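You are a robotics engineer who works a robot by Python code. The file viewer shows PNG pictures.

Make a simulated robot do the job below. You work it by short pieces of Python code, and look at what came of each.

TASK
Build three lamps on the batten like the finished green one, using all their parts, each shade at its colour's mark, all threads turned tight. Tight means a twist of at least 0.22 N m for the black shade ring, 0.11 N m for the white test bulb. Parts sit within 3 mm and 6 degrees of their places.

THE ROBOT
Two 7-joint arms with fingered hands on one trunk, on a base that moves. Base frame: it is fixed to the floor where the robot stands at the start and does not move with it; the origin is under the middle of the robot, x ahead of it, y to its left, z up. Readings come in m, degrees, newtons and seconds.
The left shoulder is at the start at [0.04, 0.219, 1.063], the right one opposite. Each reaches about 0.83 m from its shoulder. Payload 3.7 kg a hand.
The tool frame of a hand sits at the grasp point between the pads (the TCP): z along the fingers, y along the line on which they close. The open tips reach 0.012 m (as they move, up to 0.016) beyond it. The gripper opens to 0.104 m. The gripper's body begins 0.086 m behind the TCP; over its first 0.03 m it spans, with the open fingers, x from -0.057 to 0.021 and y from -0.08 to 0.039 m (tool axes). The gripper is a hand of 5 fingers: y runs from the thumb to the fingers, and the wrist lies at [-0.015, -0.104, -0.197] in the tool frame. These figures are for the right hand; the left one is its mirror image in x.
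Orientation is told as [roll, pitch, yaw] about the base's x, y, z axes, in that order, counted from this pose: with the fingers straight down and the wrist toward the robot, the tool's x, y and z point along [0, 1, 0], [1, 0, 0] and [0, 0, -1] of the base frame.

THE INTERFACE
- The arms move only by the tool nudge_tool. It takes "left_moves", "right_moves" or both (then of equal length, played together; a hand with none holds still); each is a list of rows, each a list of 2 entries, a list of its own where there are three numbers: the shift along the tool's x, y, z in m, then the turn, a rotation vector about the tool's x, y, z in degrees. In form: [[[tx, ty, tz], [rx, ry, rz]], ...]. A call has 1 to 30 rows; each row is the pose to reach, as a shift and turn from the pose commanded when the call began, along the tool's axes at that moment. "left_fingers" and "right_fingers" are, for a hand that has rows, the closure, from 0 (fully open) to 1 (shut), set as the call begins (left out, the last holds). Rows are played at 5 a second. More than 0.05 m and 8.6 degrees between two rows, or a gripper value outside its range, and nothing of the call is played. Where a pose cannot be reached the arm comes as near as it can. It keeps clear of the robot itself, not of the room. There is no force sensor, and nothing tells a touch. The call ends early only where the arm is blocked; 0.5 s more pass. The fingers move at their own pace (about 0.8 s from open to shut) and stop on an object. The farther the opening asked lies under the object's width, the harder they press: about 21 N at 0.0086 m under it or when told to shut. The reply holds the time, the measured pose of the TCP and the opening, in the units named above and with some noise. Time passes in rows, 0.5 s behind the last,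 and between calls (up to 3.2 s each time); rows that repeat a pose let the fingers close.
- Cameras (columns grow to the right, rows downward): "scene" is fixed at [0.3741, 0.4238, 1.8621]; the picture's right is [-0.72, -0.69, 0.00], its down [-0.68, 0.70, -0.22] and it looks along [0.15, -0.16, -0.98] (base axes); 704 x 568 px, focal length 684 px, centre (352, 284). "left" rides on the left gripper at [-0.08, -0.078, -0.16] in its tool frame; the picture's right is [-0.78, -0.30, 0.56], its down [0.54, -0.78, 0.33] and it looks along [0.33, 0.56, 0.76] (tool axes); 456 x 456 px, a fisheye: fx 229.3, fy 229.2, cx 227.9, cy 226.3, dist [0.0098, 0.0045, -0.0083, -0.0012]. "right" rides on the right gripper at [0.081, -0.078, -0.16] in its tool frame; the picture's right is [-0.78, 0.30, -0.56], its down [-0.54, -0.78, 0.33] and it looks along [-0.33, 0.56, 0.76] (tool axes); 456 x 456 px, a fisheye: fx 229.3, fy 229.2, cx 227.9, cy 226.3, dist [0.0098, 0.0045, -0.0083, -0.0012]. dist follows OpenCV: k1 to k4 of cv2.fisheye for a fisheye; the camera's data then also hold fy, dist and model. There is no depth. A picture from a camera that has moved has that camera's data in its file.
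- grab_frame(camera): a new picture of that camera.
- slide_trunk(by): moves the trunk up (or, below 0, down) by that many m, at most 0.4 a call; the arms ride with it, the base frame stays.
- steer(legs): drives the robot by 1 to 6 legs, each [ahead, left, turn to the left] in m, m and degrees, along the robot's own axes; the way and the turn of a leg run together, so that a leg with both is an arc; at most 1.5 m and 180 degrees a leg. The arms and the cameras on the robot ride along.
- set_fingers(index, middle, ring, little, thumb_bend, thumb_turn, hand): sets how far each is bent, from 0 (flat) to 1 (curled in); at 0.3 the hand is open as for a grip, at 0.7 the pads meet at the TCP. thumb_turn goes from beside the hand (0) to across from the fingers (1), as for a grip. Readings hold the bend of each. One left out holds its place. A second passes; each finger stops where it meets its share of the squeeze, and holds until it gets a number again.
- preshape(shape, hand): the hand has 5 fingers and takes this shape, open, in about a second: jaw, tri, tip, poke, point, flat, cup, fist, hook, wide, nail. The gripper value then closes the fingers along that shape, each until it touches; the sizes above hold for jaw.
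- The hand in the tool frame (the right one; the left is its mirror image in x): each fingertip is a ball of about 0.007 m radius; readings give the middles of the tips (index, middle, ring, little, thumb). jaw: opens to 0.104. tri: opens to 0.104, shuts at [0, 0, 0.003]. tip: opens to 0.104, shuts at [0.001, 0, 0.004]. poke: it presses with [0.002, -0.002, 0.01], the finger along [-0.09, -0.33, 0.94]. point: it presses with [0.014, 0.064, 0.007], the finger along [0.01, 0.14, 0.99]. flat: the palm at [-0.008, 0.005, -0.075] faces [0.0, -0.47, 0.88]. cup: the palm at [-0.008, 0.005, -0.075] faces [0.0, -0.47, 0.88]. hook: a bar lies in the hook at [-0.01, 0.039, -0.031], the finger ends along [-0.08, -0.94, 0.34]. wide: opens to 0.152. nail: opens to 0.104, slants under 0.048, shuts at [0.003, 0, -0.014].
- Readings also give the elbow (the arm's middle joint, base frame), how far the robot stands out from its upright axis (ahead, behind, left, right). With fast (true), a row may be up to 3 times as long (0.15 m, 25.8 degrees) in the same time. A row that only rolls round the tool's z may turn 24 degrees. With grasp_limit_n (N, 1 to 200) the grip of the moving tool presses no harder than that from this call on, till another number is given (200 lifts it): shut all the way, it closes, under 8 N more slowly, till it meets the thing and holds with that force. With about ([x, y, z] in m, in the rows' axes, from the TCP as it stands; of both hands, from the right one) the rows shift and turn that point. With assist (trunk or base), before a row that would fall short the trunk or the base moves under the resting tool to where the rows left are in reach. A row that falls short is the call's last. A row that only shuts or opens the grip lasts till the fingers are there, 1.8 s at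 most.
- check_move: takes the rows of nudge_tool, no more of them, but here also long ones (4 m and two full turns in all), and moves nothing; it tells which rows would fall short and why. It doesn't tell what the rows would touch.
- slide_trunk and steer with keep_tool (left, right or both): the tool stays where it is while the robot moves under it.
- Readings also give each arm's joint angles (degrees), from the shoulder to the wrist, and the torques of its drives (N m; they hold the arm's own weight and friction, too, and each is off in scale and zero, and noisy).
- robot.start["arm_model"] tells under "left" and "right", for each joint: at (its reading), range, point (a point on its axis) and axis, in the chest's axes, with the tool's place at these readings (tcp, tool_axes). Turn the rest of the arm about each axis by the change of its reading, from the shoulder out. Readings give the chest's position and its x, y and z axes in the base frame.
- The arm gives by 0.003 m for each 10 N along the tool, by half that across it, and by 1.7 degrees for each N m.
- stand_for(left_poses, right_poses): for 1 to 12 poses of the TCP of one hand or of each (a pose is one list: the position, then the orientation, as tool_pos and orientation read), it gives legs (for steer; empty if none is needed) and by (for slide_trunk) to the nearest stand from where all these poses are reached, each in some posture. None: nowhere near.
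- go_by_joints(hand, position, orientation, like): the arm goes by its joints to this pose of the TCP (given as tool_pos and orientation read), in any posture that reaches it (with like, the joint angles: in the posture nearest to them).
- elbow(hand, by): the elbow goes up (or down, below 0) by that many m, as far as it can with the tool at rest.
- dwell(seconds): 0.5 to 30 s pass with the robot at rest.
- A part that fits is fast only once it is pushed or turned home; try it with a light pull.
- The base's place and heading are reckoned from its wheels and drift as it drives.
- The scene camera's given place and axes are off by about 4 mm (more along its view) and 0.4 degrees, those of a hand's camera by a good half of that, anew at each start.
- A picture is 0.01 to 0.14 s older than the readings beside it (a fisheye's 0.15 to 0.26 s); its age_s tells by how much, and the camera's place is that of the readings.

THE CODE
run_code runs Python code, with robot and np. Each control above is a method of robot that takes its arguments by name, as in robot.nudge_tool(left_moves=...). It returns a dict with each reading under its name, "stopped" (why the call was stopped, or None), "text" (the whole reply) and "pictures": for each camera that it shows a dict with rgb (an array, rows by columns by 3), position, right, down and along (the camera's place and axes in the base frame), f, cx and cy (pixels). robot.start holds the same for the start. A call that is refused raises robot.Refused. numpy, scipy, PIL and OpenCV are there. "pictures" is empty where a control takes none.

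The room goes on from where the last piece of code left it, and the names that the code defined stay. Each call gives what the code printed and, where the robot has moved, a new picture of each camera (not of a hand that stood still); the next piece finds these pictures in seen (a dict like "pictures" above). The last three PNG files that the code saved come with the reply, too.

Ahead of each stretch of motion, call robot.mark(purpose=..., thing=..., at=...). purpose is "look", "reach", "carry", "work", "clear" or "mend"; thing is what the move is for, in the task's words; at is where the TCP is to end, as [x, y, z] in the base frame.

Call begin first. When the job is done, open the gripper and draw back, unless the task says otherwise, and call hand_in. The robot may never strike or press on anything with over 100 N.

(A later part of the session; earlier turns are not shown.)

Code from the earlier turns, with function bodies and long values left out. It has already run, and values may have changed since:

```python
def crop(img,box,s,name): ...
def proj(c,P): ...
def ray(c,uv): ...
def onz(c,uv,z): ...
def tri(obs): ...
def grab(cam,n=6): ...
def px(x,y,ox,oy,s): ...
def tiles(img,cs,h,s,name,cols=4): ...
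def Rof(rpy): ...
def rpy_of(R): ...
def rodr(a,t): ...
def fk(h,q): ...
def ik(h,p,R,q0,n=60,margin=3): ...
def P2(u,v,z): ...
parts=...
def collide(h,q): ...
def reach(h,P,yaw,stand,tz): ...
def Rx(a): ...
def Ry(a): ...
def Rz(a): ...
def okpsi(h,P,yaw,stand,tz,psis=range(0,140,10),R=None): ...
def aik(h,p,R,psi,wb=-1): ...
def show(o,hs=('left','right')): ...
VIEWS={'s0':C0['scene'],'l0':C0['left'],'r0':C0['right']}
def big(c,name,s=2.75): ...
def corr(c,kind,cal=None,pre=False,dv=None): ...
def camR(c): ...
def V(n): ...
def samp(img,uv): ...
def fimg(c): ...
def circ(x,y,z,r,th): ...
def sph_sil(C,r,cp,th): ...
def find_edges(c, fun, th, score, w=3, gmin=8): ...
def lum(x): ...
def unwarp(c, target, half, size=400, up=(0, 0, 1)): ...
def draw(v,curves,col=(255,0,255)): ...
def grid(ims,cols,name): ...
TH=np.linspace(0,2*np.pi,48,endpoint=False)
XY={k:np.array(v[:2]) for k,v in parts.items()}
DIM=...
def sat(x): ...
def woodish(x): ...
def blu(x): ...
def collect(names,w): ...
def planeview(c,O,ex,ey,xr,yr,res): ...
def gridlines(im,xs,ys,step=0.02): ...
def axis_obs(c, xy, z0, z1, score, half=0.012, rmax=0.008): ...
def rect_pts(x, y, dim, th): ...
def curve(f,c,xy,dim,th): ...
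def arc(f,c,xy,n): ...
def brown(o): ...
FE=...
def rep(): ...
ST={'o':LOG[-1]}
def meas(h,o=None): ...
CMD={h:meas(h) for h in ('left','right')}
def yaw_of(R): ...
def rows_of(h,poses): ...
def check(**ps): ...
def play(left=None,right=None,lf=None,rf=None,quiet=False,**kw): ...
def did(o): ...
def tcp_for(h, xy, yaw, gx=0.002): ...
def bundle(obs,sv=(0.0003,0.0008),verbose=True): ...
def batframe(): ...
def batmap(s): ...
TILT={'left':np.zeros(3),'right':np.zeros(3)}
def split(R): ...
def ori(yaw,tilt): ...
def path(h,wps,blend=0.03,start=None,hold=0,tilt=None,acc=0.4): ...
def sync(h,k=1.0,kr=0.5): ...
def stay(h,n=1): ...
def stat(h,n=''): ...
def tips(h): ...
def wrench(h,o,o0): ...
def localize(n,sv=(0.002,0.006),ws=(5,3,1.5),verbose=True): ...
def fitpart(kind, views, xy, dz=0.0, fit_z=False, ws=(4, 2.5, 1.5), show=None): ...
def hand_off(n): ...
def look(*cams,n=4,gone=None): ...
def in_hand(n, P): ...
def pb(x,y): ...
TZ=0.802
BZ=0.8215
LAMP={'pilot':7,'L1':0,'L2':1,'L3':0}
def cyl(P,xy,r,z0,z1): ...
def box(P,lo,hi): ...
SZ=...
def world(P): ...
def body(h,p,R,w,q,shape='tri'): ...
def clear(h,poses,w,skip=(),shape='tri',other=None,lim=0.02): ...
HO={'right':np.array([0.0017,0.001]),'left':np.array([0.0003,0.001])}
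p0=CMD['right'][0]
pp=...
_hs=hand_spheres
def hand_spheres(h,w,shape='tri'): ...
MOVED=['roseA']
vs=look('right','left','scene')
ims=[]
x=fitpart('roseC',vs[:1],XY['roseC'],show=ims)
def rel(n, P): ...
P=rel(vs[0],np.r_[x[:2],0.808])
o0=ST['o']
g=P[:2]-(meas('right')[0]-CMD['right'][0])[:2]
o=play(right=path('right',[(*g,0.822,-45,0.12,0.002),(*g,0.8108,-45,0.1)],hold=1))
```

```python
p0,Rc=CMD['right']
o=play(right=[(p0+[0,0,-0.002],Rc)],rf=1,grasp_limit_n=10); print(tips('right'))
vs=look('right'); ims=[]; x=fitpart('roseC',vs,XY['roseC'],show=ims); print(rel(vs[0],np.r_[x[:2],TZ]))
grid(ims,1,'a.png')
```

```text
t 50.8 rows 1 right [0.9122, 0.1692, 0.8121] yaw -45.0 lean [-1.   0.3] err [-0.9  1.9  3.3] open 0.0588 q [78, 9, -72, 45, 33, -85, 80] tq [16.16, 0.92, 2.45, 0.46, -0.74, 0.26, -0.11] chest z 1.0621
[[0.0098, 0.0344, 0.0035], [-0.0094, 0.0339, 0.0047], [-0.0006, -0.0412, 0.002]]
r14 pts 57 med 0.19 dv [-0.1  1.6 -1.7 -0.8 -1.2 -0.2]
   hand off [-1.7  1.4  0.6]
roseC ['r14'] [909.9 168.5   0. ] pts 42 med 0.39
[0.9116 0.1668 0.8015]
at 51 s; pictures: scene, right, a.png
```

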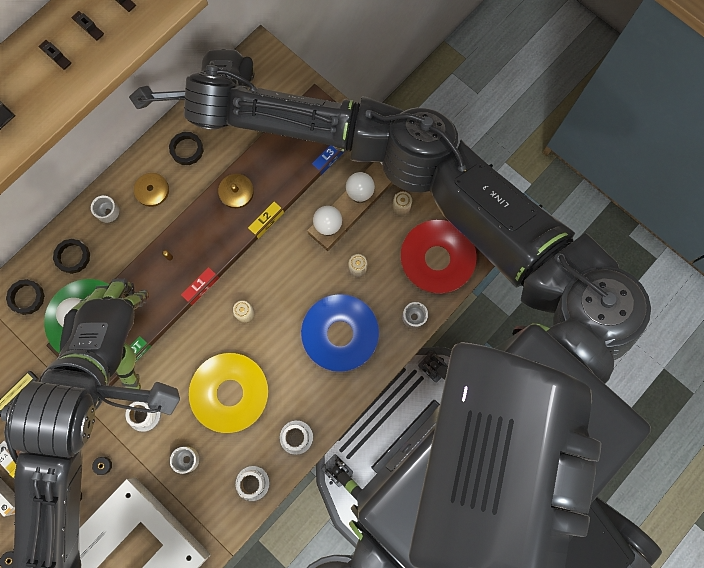

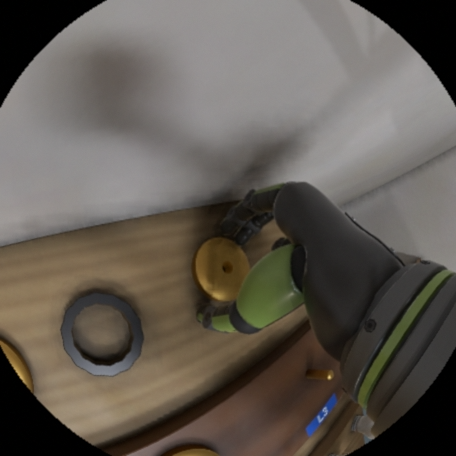

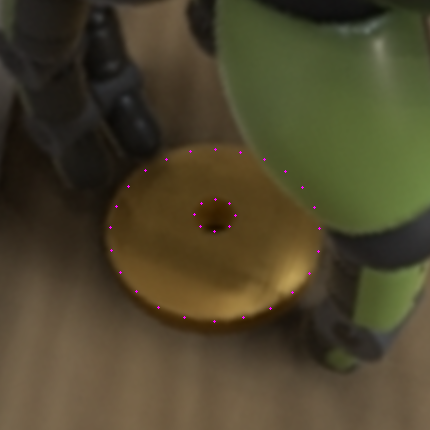

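```python
o=did(robot.dwell(seconds=0.8)); stat('right'); print(tips('right'))
def gap(h):
    t=np.array(ST['o'][h+'_fingertips']); return (t[0,1]+t[1,1])/2-t[4,1],((t[0,1]+t[1,1])/2+t[4,1])/2
print(gap('right'))
if gap('right')[0]<0.067:
    robot.mark(purpose='carry',thing='brass rose',at=[0.78,0.127,0.832])
    p0,Rc=CMD['right']
    o=play(right=path('right',[(p0[0],p0[1],0.828,-45,0.09)])); print(tips('right'),gap('right'))
    vs=look('right'); ims=[]; x=fitpart('roseC',vs,XY['roseC'],dz=V(vs[0])['position'][2]-V('r14')['position'][2],show=ims); print(rel(vs[0],np.r_[x[:2],TZ+x[2]]))
    grid(ims,1,'a.png')
```

```text
t 51.9 rows  right [0.9122, 0.1692, 0.8124] yaw -45.1 lean [-0.9  0.4] err [-0.9  1.9  3.6] open 0.0461 q [78, 9, -72, 45, 33, -85, 80] tq [15.26, 1.02, 2.77, 0.83, -0.89, 0.17, -0.01] chest z 1.062
[[0.0082, 0.0253, 0.0042], [-0.0083, 0.0254, 0.0038], [-0.0009, -0.0375, 0.0031]]
(np.float64(0.06284999999999999), np.float64(-0.0060750000000000005))
t 53.6 rows 6 right [0.9143, 0.1675, 0.8288] yaw -45.2 lean [-1.3  0.2] err [1.2 0.2 0.8] open 0.0449 q [79, 9, -71, 46, 33, -87, 79] tq [19.75, -0.79, 3.97, 1.74, -0.75, 0.23, 0.0] chest z 1.0599
[[0.0082, 0.0253, 0.0042], [-0.0089, 0.0263, 0.0041], [0.0005, -0.0376, 0.0029]] (np.float64(0.0634), np.float64(-0.005900000000000001))
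r15 pts 35 med 0.08 dv [ 0.8  3.1  1.1  1.1 -2.8  2.2]
   hand off [-3.  -0.8 -1.5]
roseC ['r15'] [909.6 168.6  14.3] pts 14 med 0.29
[0.912 0.169 0.818]
at 54 s; pictures: scene, right, a.png
```

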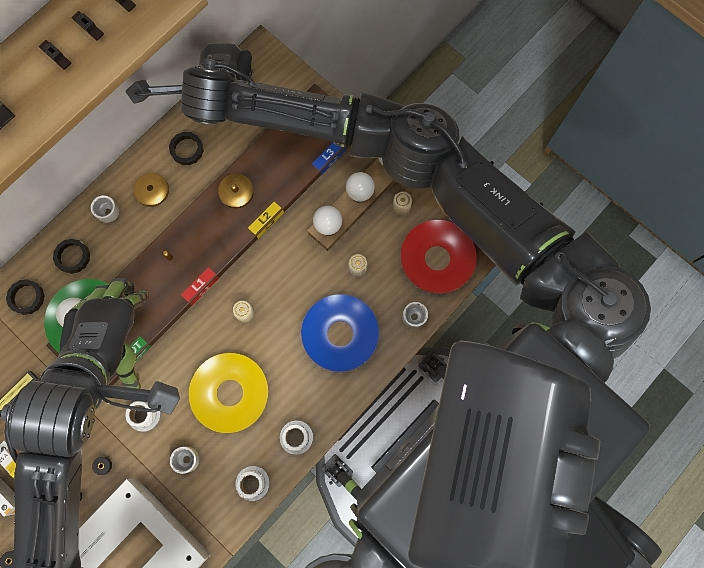

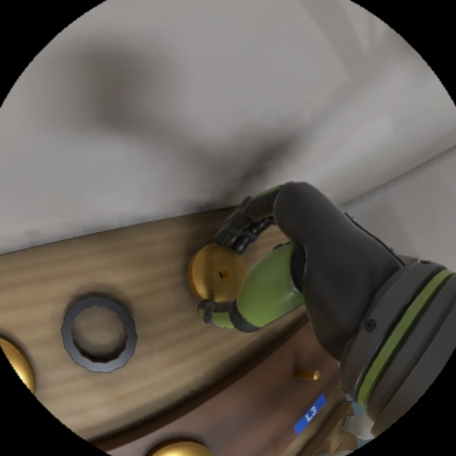

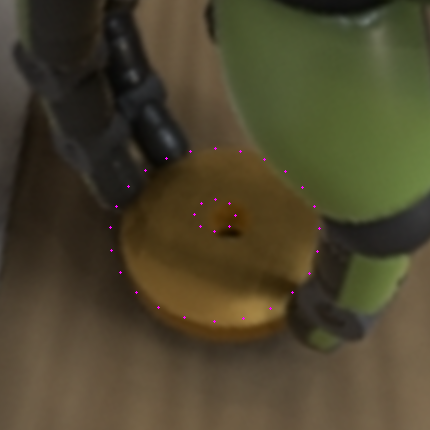

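```python
MOVED=['roseA','roseC']
def tool_pt(n,h,P,o=None):
    p,R=meas(h,o); return R.T@(rel(n,P)-p)
def from_tool(n,h,t,o=None):
    # a point of the tool frame in the map, by way of hand view n
    p,R=meas(h,o); P=p+R@np.asarray(t); c=V(n); c0=corr(VIEWS[n],n[0]); return c['position']+camR(c).T@(camR(c0)@(P-c0['position']))
p0=CMD['right'][0]; g=XY['L3']+[0.0054,0.0002]
pp=path('right',[(p0[0],p0[1],0.862,-45,0.35,0.02),(0.85,0.148,0.877,-25,0.8),(*g,0.877,15,0.9,0.008),(*g,0.863,15,0.12)],acc=0.3); clear('right',pp,0.05)
o=play(right=pp); o=did(robot.dwell(seconds=0.5)); stat('right'); print(gap('right'))
vs=look('right','left','scene')
def held(kind,vs,h,t,zc,fit_z=0.002,ims=None,each=True):
    # t: where the part's reference circle (resting height zc) is thought to be in the tool frame
    P=from_tool(vs[0],h,t); x=fitpart(kind,vs,P[:2],dz=P[2]-zc,fit_z=fit_z,show=ims)
    print('  guess',(P*1000).round(1),'in tool',(tool_pt(vs[0],h,np.r_[x[:2],zc+x[2]])*1000).round(1))
    if each:
        for n in vs:
            try: fitpart(kind,[n],x[:2],dz=x[2])
            except Exception as e: pass
    return x
ims=[]; x=held('roseC',vs,'right',[0,-0.006,-0.0015],DIM['roh_z'],ims=ims); print('stud',XY['L3'])
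for n in vs:
    c=V(n); ims.append(draw(unwarp(c,np.r_[XY['L3'],0.85],0.05,430),[circ(*XY['L3'],z,0.0045,TH[::3]) for z in (DIM['bat_z'],0.845)]))
grid(ims,3,'a.png')
```

```text
right 15 rows; near: {'wall': (15, 0, 1), 'L3': (19, 9, 19)} ik 0.0 q [71, 49, -64, 100, 59, -71, 34]
t 56.9 rows 15 right [0.7822, 0.1277, 0.8631] yaw 14.8 lean [-1.1  0.2] err [-1.5  0.1  0.1] open 0.0446 q [71, 49, -65, 100, 59, -70, 34] tq [14.69, 1.51, 6.84, 0.93, -0.44, 0.77, 0.03] chest z 1.0618
t 57.4 rows  right [0.7823, 0.1275, 0.8632] yaw 14.8 lean [-1.1  0.2] err [-1.4 -0.1  0.2] open 0.0446 q [71, 49, -65, 100, 59, -70, 34] tq [14.78, 1.58, 6.73, 0.64, -0.5, 0.69, -0.01] chest z 1.0618
(np.float64(0.0639), np.float64(-0.0056500000000000005))
r16 pts 143 med 0.22 dv [-0.2 -1.7  0.6 -1.  -3.5 -1.8]
   hand off [1.3 1.2 0. ]
l16 pts 515 med 0.12 dv [-1.1  0.5  0.4 -1.   2.9 -0.1]
   hand off [1.  0.8 0.1]
roseC ['r16', 'l16', 's16'] [778.3 126.4  51.6] pts 96 med 0.27
  guess [777.3 127.5 864.3] in tool [-1.3 -5.3 -1.9]
roseC ['r16'] [778.1 126.5  51.6] pts 34 med 0.26
roseC ['l16'] [778.4 126.7  51.6] pts 36 med 0.29
roseC ['s16'] [778.4 126.   51.6] pts 28 med 0.17
stud [0.7783 0.1274]
at 57 s; pictures: scene, right, a.png
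```

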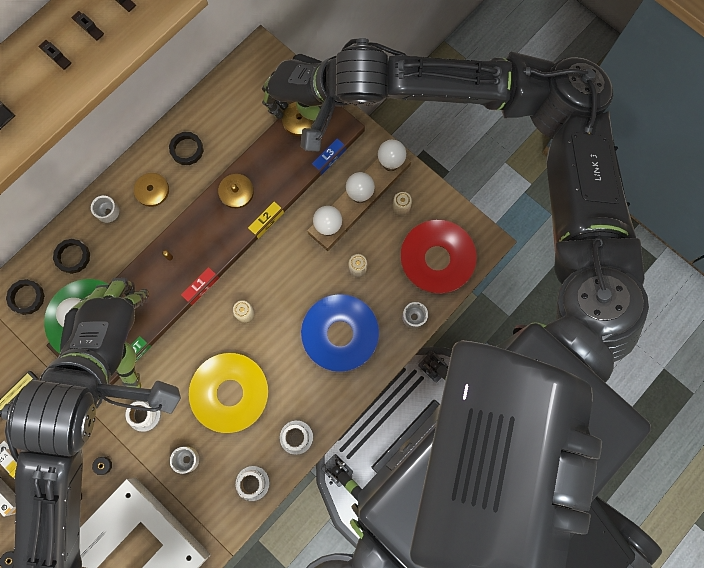

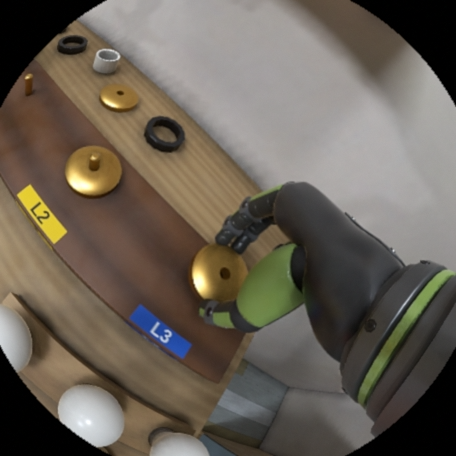

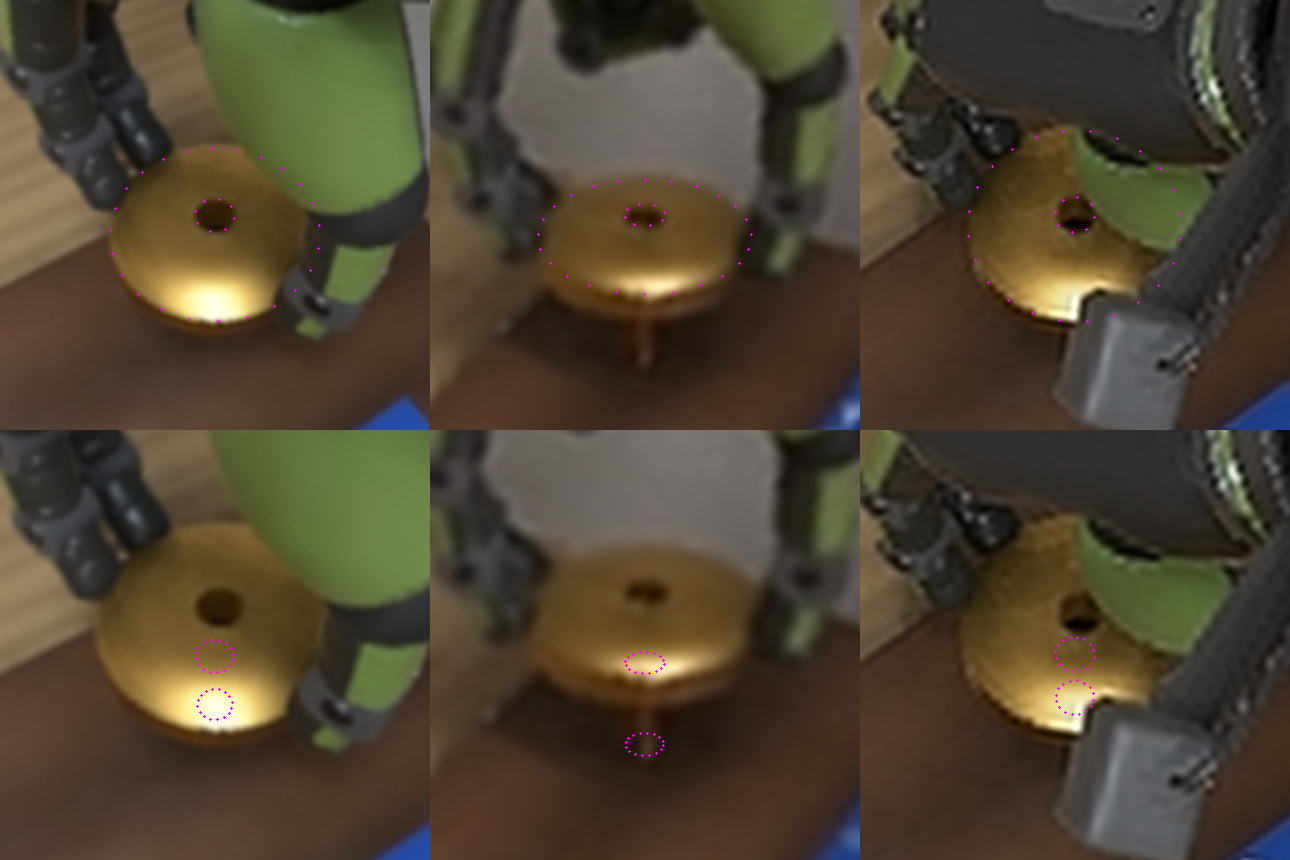

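```python
o0=ST['o']; p0=CMD['right'][0]; g=p0[:2]+[0.0,0.0007]
o=play(right=path('right',[(*g,0.861,15,0.1,0.002),(*g,0.848,15,0.09)])); F=wrench('right',o,o0)[0]; print(F,tips('right'))
if abs(F[2])<4 and abs(gap('right')[0]-0.0639)<0.003:
    o=play(right=path('right',[(*g,0.8308,15,0.12)])); print(wrench('right',o,o0)[0],tips('right'))
vs=look('right','left'); ims=[]
for n in vs:
    c=V(n); ims.append(draw(unwarp(c,np.r_[XY['L3'],0.835],0.05,430),[circ(*XY['L3'],z,r,TH[::2]) for z,r in ((DIM['bat_z'],0.0275),(0.845,0.0045))]))
grid(ims,2,'a.png')
```

```text
t 58.5 rows 4 right [0.7836, 0.1303, 0.8468] yaw 14.8 lean [-1.1  0.2] err [-0.1  2.  -1.2] open 0.0445 q [70, 49, -65, 100, 58, -69, 35] tq [14.41, 3.18, 6.76, 0.05, -0.9, 0.46, -0.22] chest z 1.0618
[1.0657 3.4252 0.8644] [[0.0082, 0.0253, 0.0042], [-0.0093, 0.0271, 0.0039], [-0.0005, -0.0373, 0.0036]]
t 59.6 rows 4 right [0.7824, 0.1292, 0.8324] yaw 14.8 lean [-1.1  0.1] err [-1.3  0.9  1.6] open 0.0445 q [68, 49, -66, 100, 56, -67, 35] tq [12.03, 2.9, 4.69, 0.35, -0.71, 0.0, -0.05] chest z 1.0618
[4.376  1.8598 5.4326] [[0.0082, 0.0253, 0.0042], [-0.0093, 0.0271, 0.0039], [-0.0005, -0.0373, 0.0036]]
r17 pts 157 med 0.19 dv [-0.1 -1.3  1.  -0.6 -5.  -1.2]
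   hand off [ 1.4  0.8 -0.4]
l17 pts 543 med 0.11 dv [-0.6 -0.6  1.3 -1.1  1.2 -0.6]
   hand off [ 1.4 -0.6 -0.4]
at 60 s; pictures: scene, right, a.png
```

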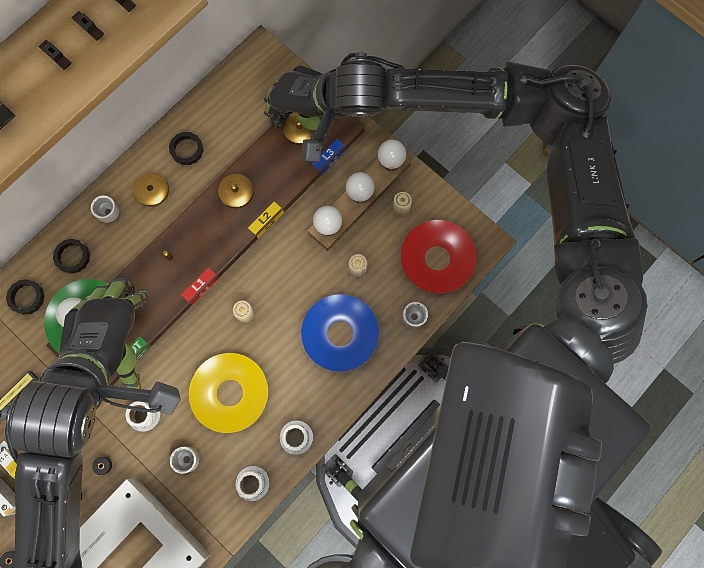

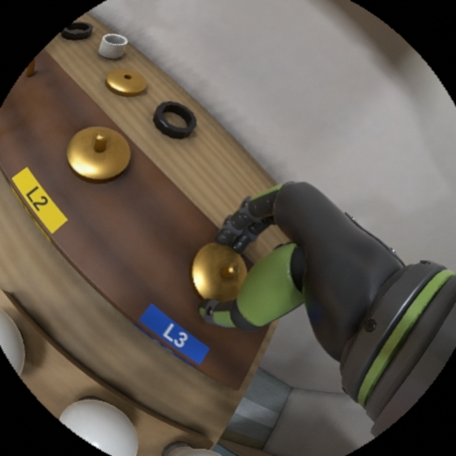

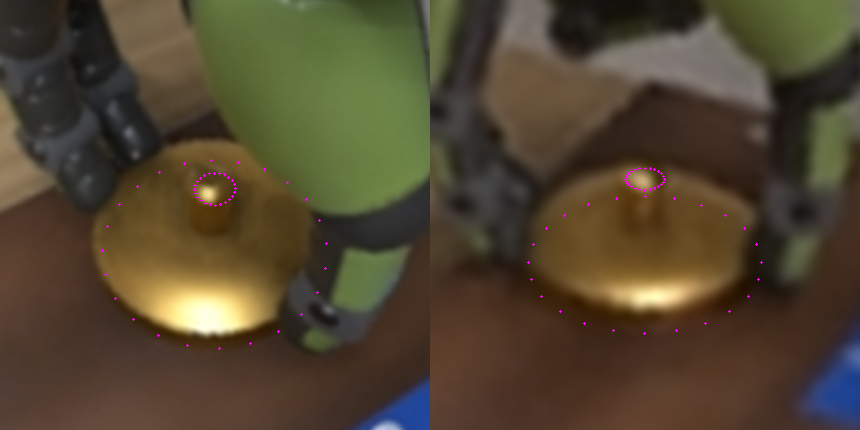

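```python
LAMP['L3']=1
robot.mark(purpose='clear',thing='brass rose',at=[0.6,0.16,0.95])
o=play(right=stay('right'),rf=0.33,quiet=True)
robot.mark(purpose='reach',thing='brass rose',at=[0.884,0.367,0.812])
o=did(robot.preshape(shape='tri',hand='left')); print(tips('left'))
sync('left',1.0,1.0); TILT['left']=np.array([-1.3,0,0])
p0=CMD['right'][0]; g=XY['roseB']-HO['left']
pr=path('right',[(p0[0],p0[1],0.90,15,0.6,0.04),(0.70,0.14,0.94,35,1),(0.60,0.16,0.95,55,1)])
pl=path('left',[(0.73,0.42,0.92,-25,1,0.05),(*g,0.868,-15,1,0.025),(*g,0.828,-15,0.22)])
clear('right',pr,0.07,other=pl); clear('left',pl,0.08,other=pr); print(check(left=pl)); print(check(right=pr))
```

```text
[[-0.009, 0.0575, 0.0027], [0.0089, 0.0596, 0.0036], [0.0, -0.0593, 0.0018]]
right 10 rows; near: {'batten': (7, 0, 19), 'L3': (3, 0, 19)} ik 0.0 q [75, 65, -54, 127, 94, -74, 6]
left 12 rows; near: {'wall': (11, 10, 5), 'batten': (19, 11, 18), 'roseB': (16, 11, 19)} ik 0.0 q [75, 12, -68, 61, 48, -65, 33]
every row is in reach
left fingertips at the last pose, as now bent (base frame): [[0.938, 0.344, 0.826], [0.943, 0.361, 0.825], [0.882, 0.394, 0.882], [0.883, 0.406, 0.887], [0.826, 0.383, 0.824]]
every row is in reach
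right fingertips at the last pose, as now bent (base frame): [[0.616, 0.2, 0.946], [0.631, 0.19, 0.946], [0.615, 0.139, 1.005], [0.623, 0.131, 1.011], [0.571, 0.12, 0.945]]
at 62 s; pictures: scene, right
```

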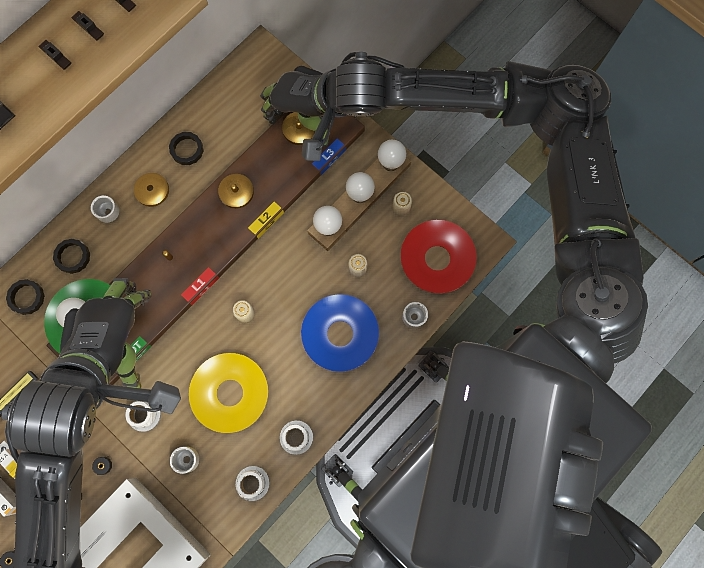

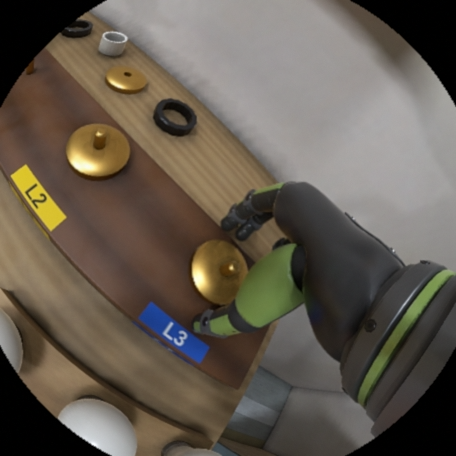

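```python
o=play(left=pl,right=pr,lf=0.33); print(tips('left'))
FE+=[(k,'c','rohb_z','roh_r','near',lambda x:-lum(x),lambda i,o:(sat(o)>2),8) for k in ()]
vs=look('left','right','scene'); ims=[]
x=fitpart('roseB',vs[:1],XY['roseB'],show=ims); print(rel(vs[0],np.r_[x[:2],0.808]))
y=fitpart('roseC',vs[1:],XY['L3'],dz=BZ-TZ,fit_z=0.003,show=ims)
y=fitpart('roseA',vs,XY['L2'],dz=BZ-TZ,fit_z=0.003,show=ims)
grid(ims,3,'a.png')
```

```text
t 65.7 rows 12 left [0.8845, 0.3665, 0.8277] yaw -15.2 lean [-1.2  0.1] err [ 0.7 -0.1 -0.3] open 0.0702 q [74, 12, -66, 62, 46, -66, 32] tq [15.71, 1.17, 4.42, 2.84, -0.3, 0.57, -0.05] chest z 1.0649
t 65.7 rows 12 right [0.5999, 0.1598, 0.9484] yaw 55.1 lean [-1.6  0.2] err [-0.1 -0.2 -1.6] open 0.0698 q [73, 66, -52, 128, 94, -73, 7] tq [9.88, 1.72, 5.79, -0.74, -0.07, 0.92, 0.02] chest z 1.0649
[[-0.0085, 0.0422, 0.004], [0.009, 0.042, 0.0036], [-0.0005, -0.0424, 0.0038]]
l18 pts 71 med 0.28 dv [ 0.5 -1.8 -0.2 -2.5 -2.7 -0.3]
   hand off [ 0.7 -1.7  0.4]
r18 pts 582 med 0.16 dv [-0.2 -1.7  1.9 -1.1 -0.2 -1.2]
   hand off [ 1.1  2.2 -0.9]
roseB ['l18'] [884.2 367.5   0. ] pts 59 med 0.53
[0.8835 0.3685 0.8074]
roseC ['r18', 's18'] [778.9 128.6  21.8] pts 49 med 0.23
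roseA ['l18', 'r18', 's18'] [774.8 276.3  23.8] pts 104 med 0.22
at 66 s; pictures: scene, right, left, a.png
```

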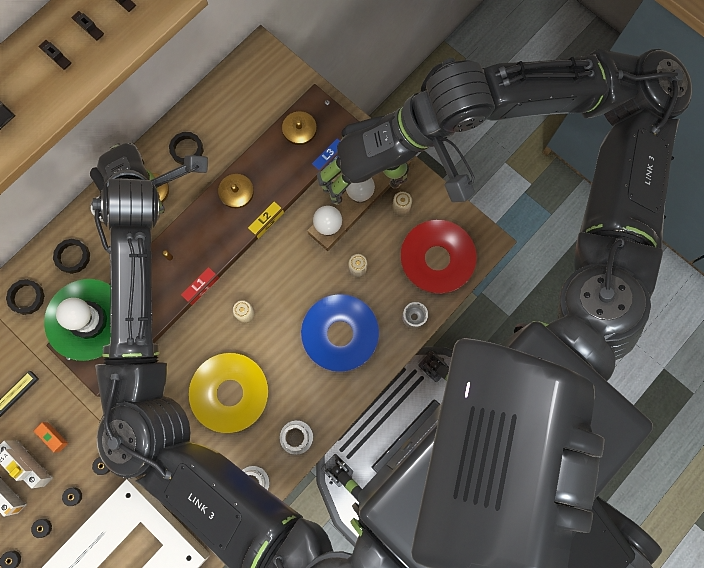

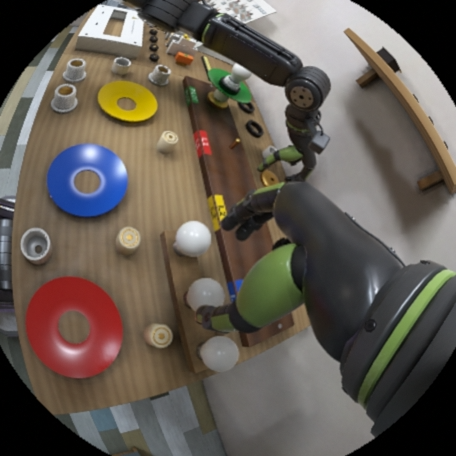

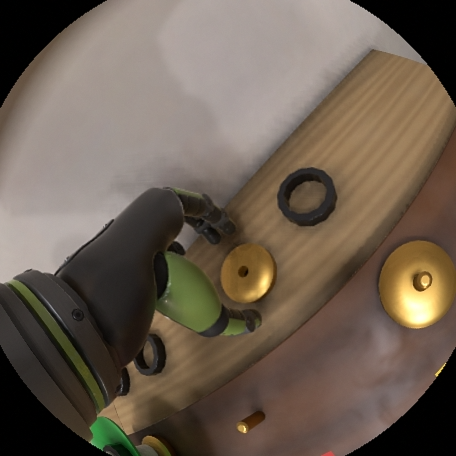

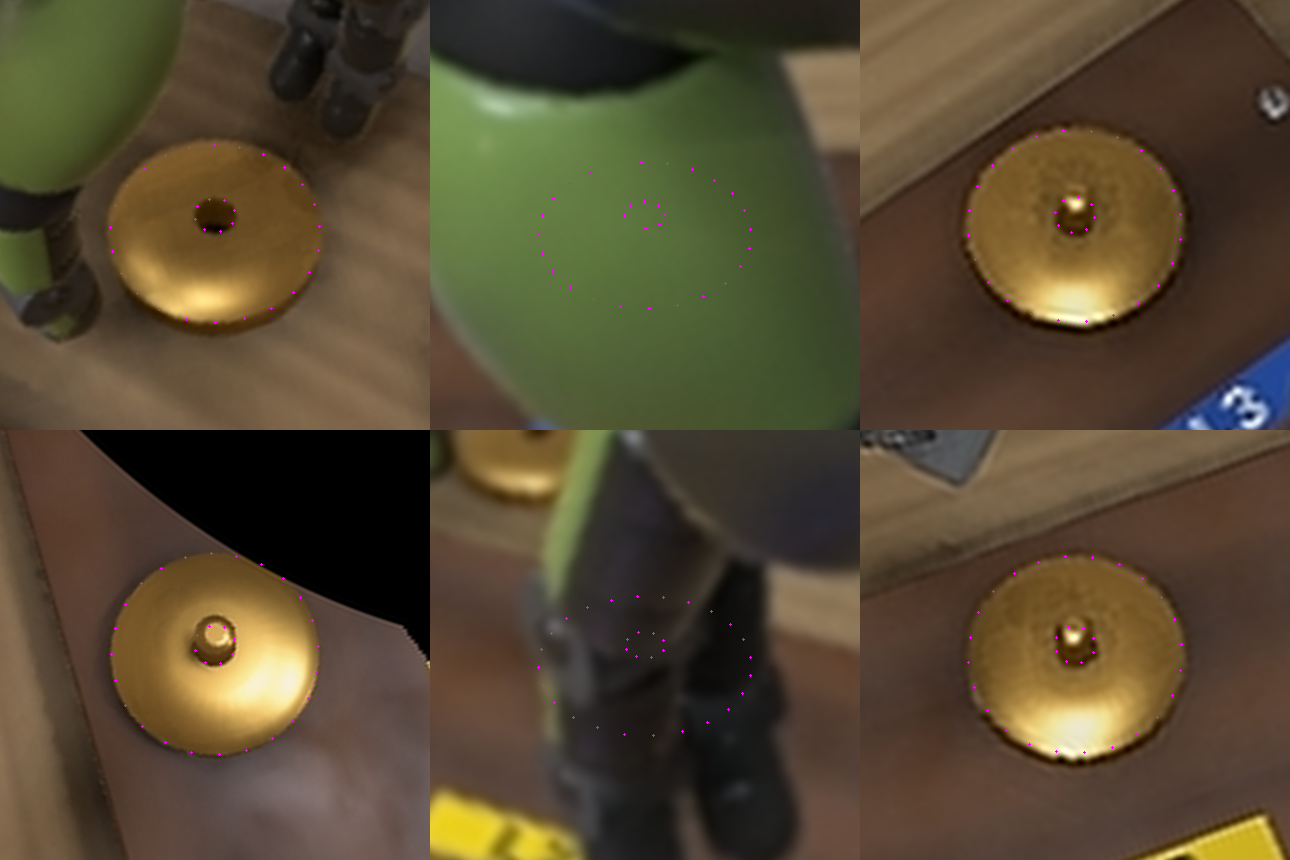

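```python
o0=ST['o']; g=np.array([0.8835,0.3685])-(meas('left')[0]-CMD['left'][0])[:2]*0.5
o=play(left=path('left',[(*g,0.822,-15,0.12,0.002),(*g,0.8095,-15,0.1)],hold=1))
print(wrench('left',o,o0)[:2],tips('left'))
if 0.8105<o['left_tool_pos'][2]<0.8148:
    o=play(left=stay('left'),lf=1,grasp_limit_n=10); print(tips('left'),gap('left'))
```

```text
t 67.1 rows 6 left [0.8833, 0.3687, 0.8129] yaw -15.2 lean [-1.2  0. ] err [0.2 0.1 3.4] open 0.0697 q [73, 12, -68, 62, 47, -64, 32] tq [13.47, 0.69, 3.64, 1.82, -0.11, -0.04, -0.17] chest z 1.0611
(array([-4.6053,  2.3384,  3.215 ]), array([-0.6304, -1.1688, -0.0042])) [[-0.0085, 0.0422, 0.004], [0.009, 0.042, 0.0036], [-0.0005, -0.0424, 0.0038]]
t 69.0 rows 1 left [0.8822, 0.3695, 0.8122] yaw -15.2 lean [-1.1  0. ] err [-0.9  0.9  2.7] open 0.0453 q [73, 12, -68, 62, 47, -64, 32] tq [13.62, 1.28, 3.82, 1.69, -0.43, 0.49, -0.1] chest z 1.061
[[-0.0083, 0.0228, 0.0037], [0.0097, 0.0212, 0.0042], [0.0, -0.0409, 0.0027]] (np.float64(0.0629), np.float64(-0.00945))
at 69 s; pictures: scene, left
```

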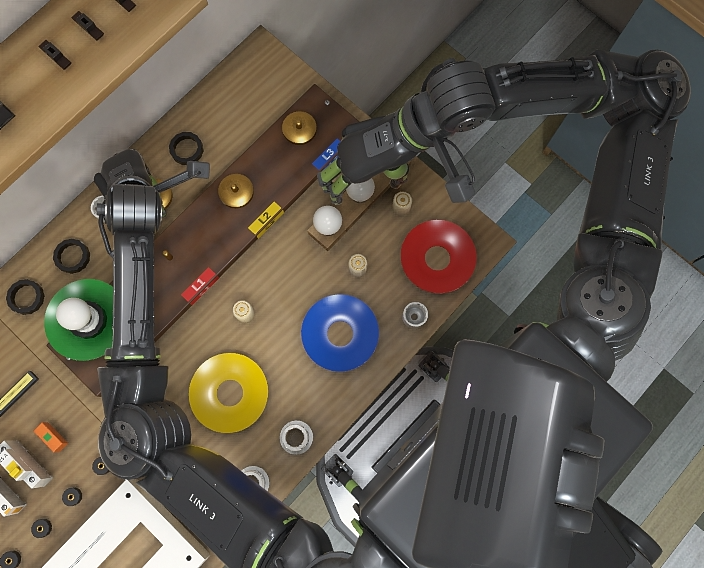

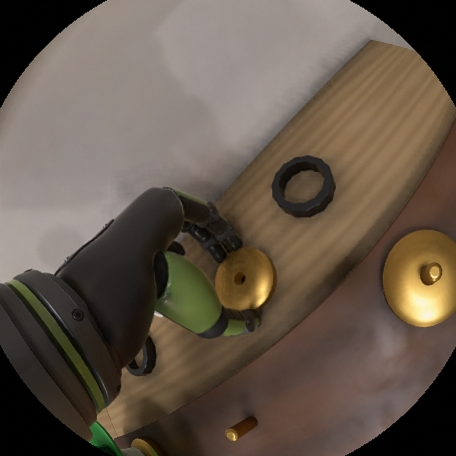

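```python
MOVED=['roseA','roseB','roseC']
def tcp_goal(h,xy,yaw,t): return np.asarray(xy)-HO[h]-(Rof([0,0,yaw])@np.r_[t[:2],0])[:2]
robot.mark(purpose='carry',thing='brass rose',at=[0.781,0.422,0.832])
p0=CMD['left'][0]; g=tcp_goal('left',XY['L1'],-15,[0,-0.0088])
pp=path('left',[(p0[0],p0[1],0.822,-15,0.1,0.002),(p0[0],p0[1],0.876,-15,0.35,0.025),(*g,0.877,-15,0.6,0.008),(*g,0.863,-15,0.12)],acc=0.3); clear('left',pp,0.05)
o=play(left=pp); o=did(robot.dwell(seconds=0.5)); stat('left'); print(gap('left'))
vs=look('left','right','scene')
ims=[]; x=held('roseB',vs,'left',[0,-0.0088,-0.0015],DIM['roh_z'],ims=ims); print('stud',XY['L1'])
for n in vs:
    c=V(n); ims.append(draw(unwarp(c,np.r_[XY['L1'],0.85],0.05,430),[circ(*XY['L1'],z,0.0045,TH[::3]) for z in (DIM['bat_z'],0.845)]))
grid(ims,3,'a.png')
```

```text
left 13 rows; near: {'wall': (18, 0, 5), 'L1': (16, 12, 19)} ik 0.0 q [71, 32, -65, 98, 49, -79, 45]
t 72.0 rows 13 left [0.7801, 0.4228, 0.8641] yaw -15.2 lean [-1.4  0.1] err [-0.3  1.4  1.1] open 0.0435 q [71, 32, -65, 98, 49, -79, 45] tq [12.81, 3.05, 5.43, 2.14, -0.56, 0.62, -0.04] chest z 1.0626
t 72.5 rows  left [0.78, 0.423, 0.864] yaw -15.2 lean [-1.4  0.1] err [-0.4  1.6  1. ] open 0.0435 q [71, 32, -65, 98, 49, -79, 45] tq [13.23, 2.72, 5.44, 1.75, -0.57, 0.51, 0.0] chest z 1.0626
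(np.float64(0.0629), np.float64(-0.00945))
l19 pts 107 med 0.22 dv [-1.8 -0.4 -0.6 -2.9  1.9 -0.6]
   hand off [0.7 0.8 1.6]
r19 pts 536 med 0.16 dv [ 1.3 -2.2  1.4 -0.9  1.7 -0.3]
   hand off [1.9 2.1 0.4]
roseB ['l19', 'r19', 's19'] [770.9 423.3  53.3] pts 81 med 0.31
  guess [771.6 426.2 866.6] in tool [-3.  -8.8 -1.4]
roseB ['l19'] [770.9 423.3  53.3] pts 42 med 0.36
roseB ['r19'] [769.5 423.1  53.3] pts 29 med 0.24
roseB ['s19'] [771.3 423.5  53.3] pts 11 med 0.04
stud [0.7722 0.4246]
at 73 s; pictures: scene, left, a.png
```

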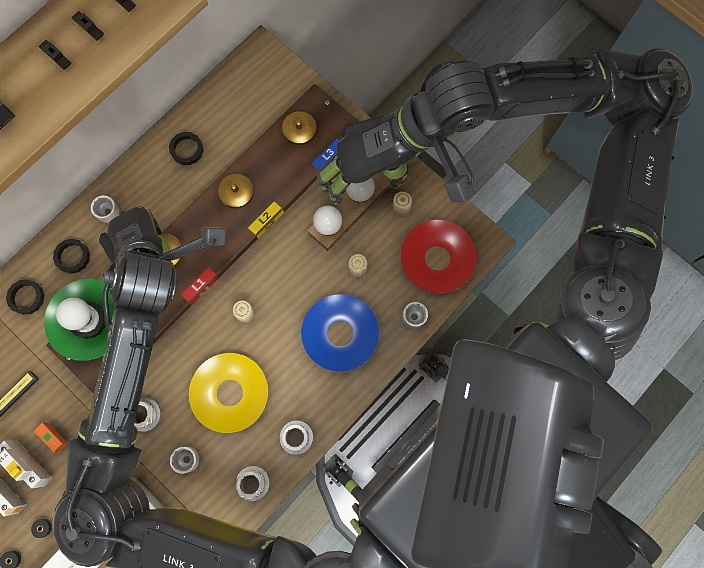

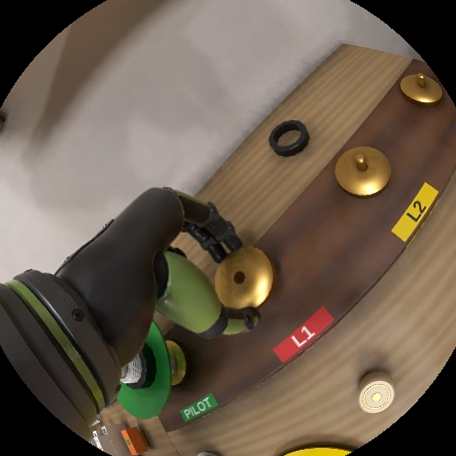

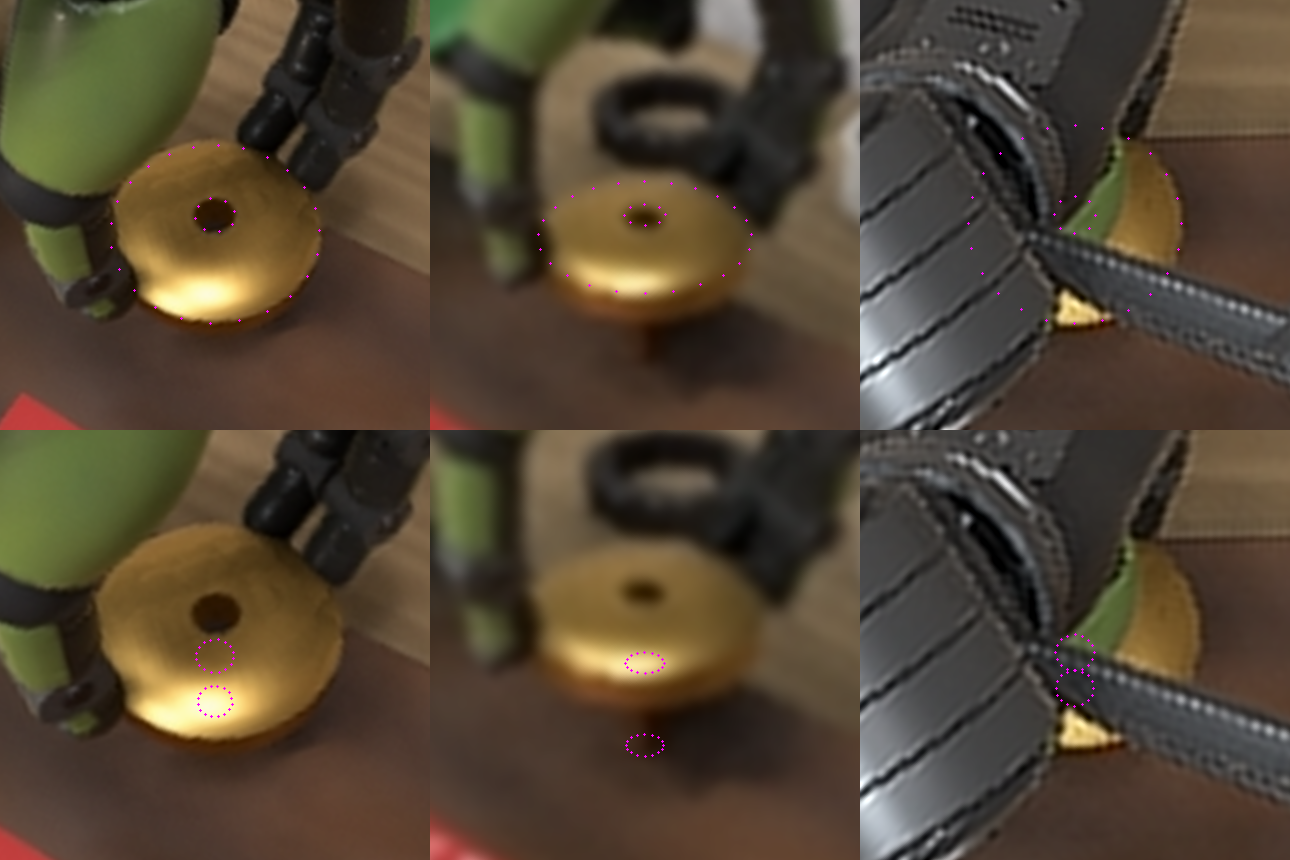

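```python
o0=ST['o']; p0=CMD['left'][0]; g=p0[:2]+[0.0013,0.0012]
o=play(left=path('left',[(*g,0.8605,-15,0.1,0.002),(*g,0.848,-15,0.09)])); F=wrench('left',o,o0)[0]; print(F,tips('left'))
if abs(F[2])<4 and abs(gap('left')[0]-0.0629)<0.003:
    o=play(left=path('left',[(*g,0.8308,-15,0.12)])); print(wrench('left',o,o0)[0],tips('left'))
vs=look('left','right'); ims=[]
for n in vs:
    c=V(n); ims.append(draw(unwarp(c,np.r_[XY['L1'],0.835],0.05,430),[circ(*XY['L1'],z,r,TH[::2]) for z,r in ((DIM['bat_z'],0.0275),(0.845,0.0045))]))
grid(ims,2,'a.png')
```

```text
t 73.8 rows 5 left [0.7818, 0.4239, 0.8475] yaw -15.2 lean [-1.3  0.1] err [ 0.1  1.3 -0.5] open 0.0433 q [70, 32, -66, 98, 47, -77, 45] tq [12.78, 3.38, 5.32, 1.69, -0.75, 0.57, 0.0] chest z 1.0626
[ 1.0871 -1.6465  1.383 ] [[-0.0083, 0.0228, 0.0037], [0.0097, 0.0212, 0.0042], [0.0, -0.0409, 0.0027]]
t 74.8 rows 4 left [0.7822, 0.4243, 0.8327] yaw -15.2 lean [-1.4  0. ] err [0.5 1.7 1.9] open 0.0433 q [68, 32, -66, 98, 46, -76, 45] tq [11.21, 2.86, 4.56, 1.13, -0.66, 0.25, -0.17] chest z 1.0627
[-0.9124  0.0858  3.8773] [[-0.0083, 0.0228, 0.0037], [0.0097, 0.0212, 0.0042], [0.0, -0.0409, 0.0027]]
l20 pts 107 med 0.19 dv [-2.4 -2.3 -0.3 -4.   6.6  1.2]
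   hand off [ 2.3 -0.1  2.4]
r20 pts 518 med 0.16 dv [ 1.5 -2.   1.7 -1.1  1.2  0.1]
   hand off [2.3 2.  0.3]
at 75 s; pictures: scene, left, a.png
```

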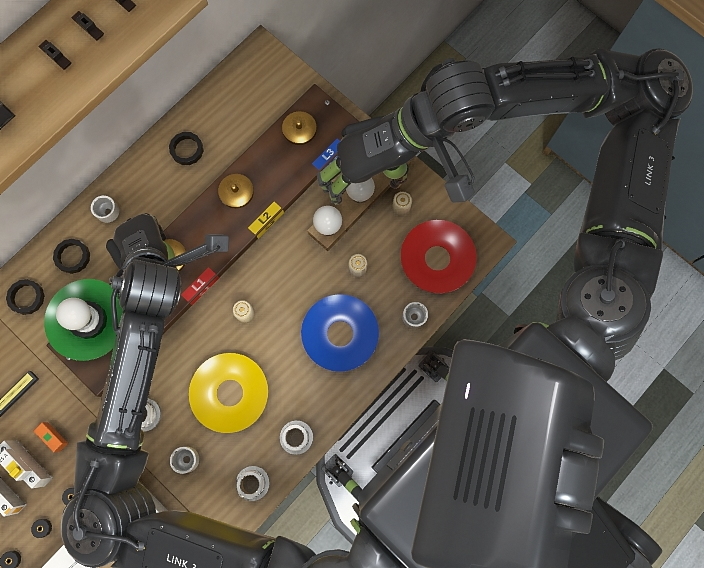

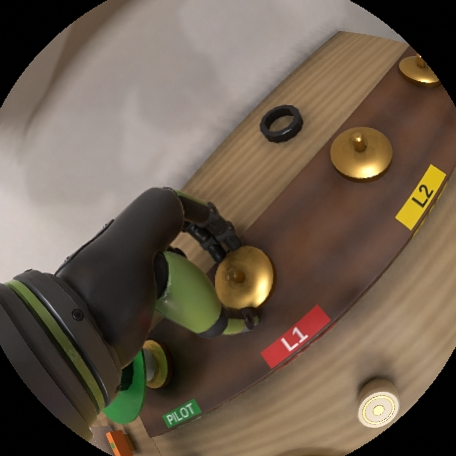

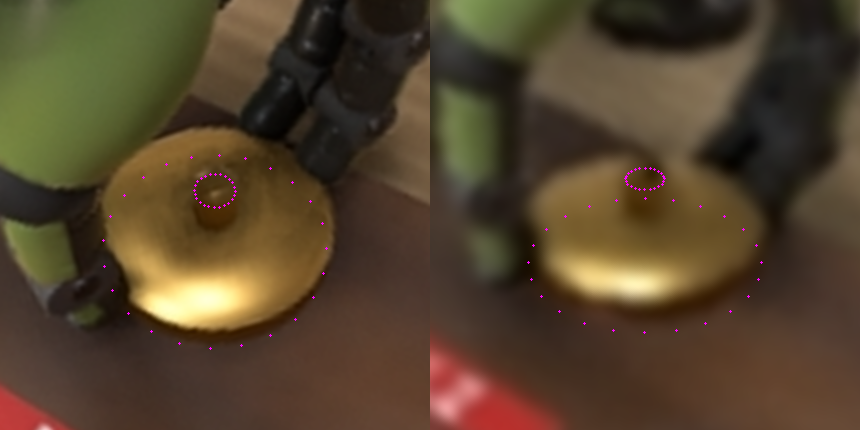

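```python
LAMP['L1']=1
p0=CMD['left'][0]; g=tcp_goal('left',XY['capC'],40,[0,0])
pp=path('left',[(p0[0]-0.002,p0[1],0.874,-15,0.5,0.02),(0.85,0.432,0.872,20,1,0.04),(*g,0.868,40,1,0.015),(*g,0.846,40,0.22)])
clear('left',pp,0.07); print(check(left=pp))
robot.mark(purpose='clear',thing='brass rose',at=[0.78,0.424,0.87])
o=play(left=stay('left'),lf=0.31,quiet=True)
```

```text
left 12 rows; near: {'wall': (6, 10, 1), 'batten': (7, 0, 19), 'capC': (20, 11, 3), 'L1': (0, 0, 19)} ik 0.0 q [79, 3, -68, 45, 30, -89, 77]
every row is in reach
left fingertips at the last pose, as now bent (base frame): [[0.929, 0.45, 0.842], [0.916, 0.462, 0.842], [0.885, 0.457, 0.911], [0.877, 0.466, 0.916], [0.875, 0.416, 0.842]]
at 76 s; pictures: scene, left
```

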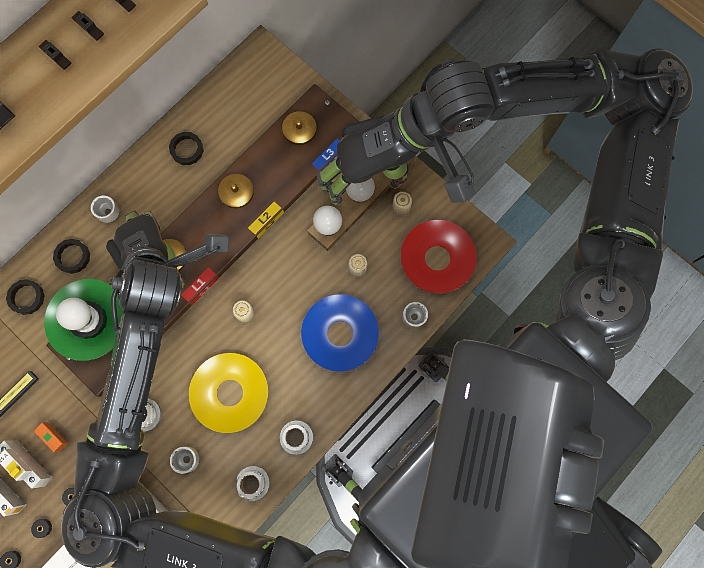

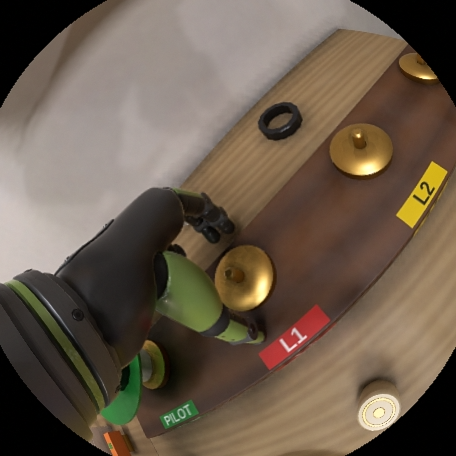

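```python
stat('left'); print(tips('left'),ST['o']['left_bend'])
g2=g-[0.006,0]
pp=path('left',[(p0[0]-0.001,p0[1],0.874,-15,0.5,0.02),(0.845,0.432,0.872,20,1,0.04),(*g2,0.868,40,1,0.015),(*g2,0.846,40,0.22)])
robot.mark(purpose='reach',thing='white cup',at=[0.906,0.441,0.822])
o=play(left=pp); print(tips('left'))
vs=look('left','right','scene'); ims=[]
x=fitpart('capC',vs[:1],XY['capC'],show=ims); print(rel(vs[0],np.r_[x[:2],DIM['cp_z']]))
y=fitpart('roseB',vs[:2],XY['L1'],dz=BZ-TZ,fit_z=0.003,show=ims)
grid(ims,3,'a.png')
```

```text
t 76.1 rows  left [0.7817, 0.4252, 0.8303] yaw -15.2 lean [-1.3  0.1] err [-0.   2.6 -0.5] open 0.0788 q [68, 32, -66, 98, 46, -76, 45] tq [12.28, 3.43, 4.99, 2.23, -0.6, 0.52, 0.01] chest z 1.0626
[[-0.0082, 0.043, 0.0039], [0.0089, 0.0427, 0.0038], [0.0004, -0.0557, 0.0021]] [0.43, 0.42, 0.96, 0.97, 0.37, 0.98]
t 79.0 rows 12 left [0.9009, 0.441, 0.8456] yaw 40.0 lean [-1.5 -0.1] err [ 1.1  0.1 -0.4] open 0.0718 q [79, 4, -67, 49, 29, -90, 77] tq [16.13, 1.53, 3.53, 2.67, -0.85, 0.05, 0.0] chest z 1.0631
[[-0.0082, 0.043, 0.0039], [0.0089, 0.0427, 0.0038], [0.0002, -0.0439, 0.0022]]
l21 pts 71 med 0.21 dv [-0.8 -1.7  0.3 -0.1 -1.7 -0.5]
   hand off [1.4 1.  0.8]
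r21 pts 523 med 0.15 dv [ 1.4 -2.7  1.7 -1.9  1.1 -0.3]
   hand off [2.2 2.7 0.5]
capC ['l21'] [906.2 442.    0. ] pts 24 med 0.31
[0.9049 0.4407 0.8281]
roseB ['l21', 'r21'] [772.  424.4  22.1] pts 84 med 0.21
at 79 s; pictures: scene, left, a.png
```

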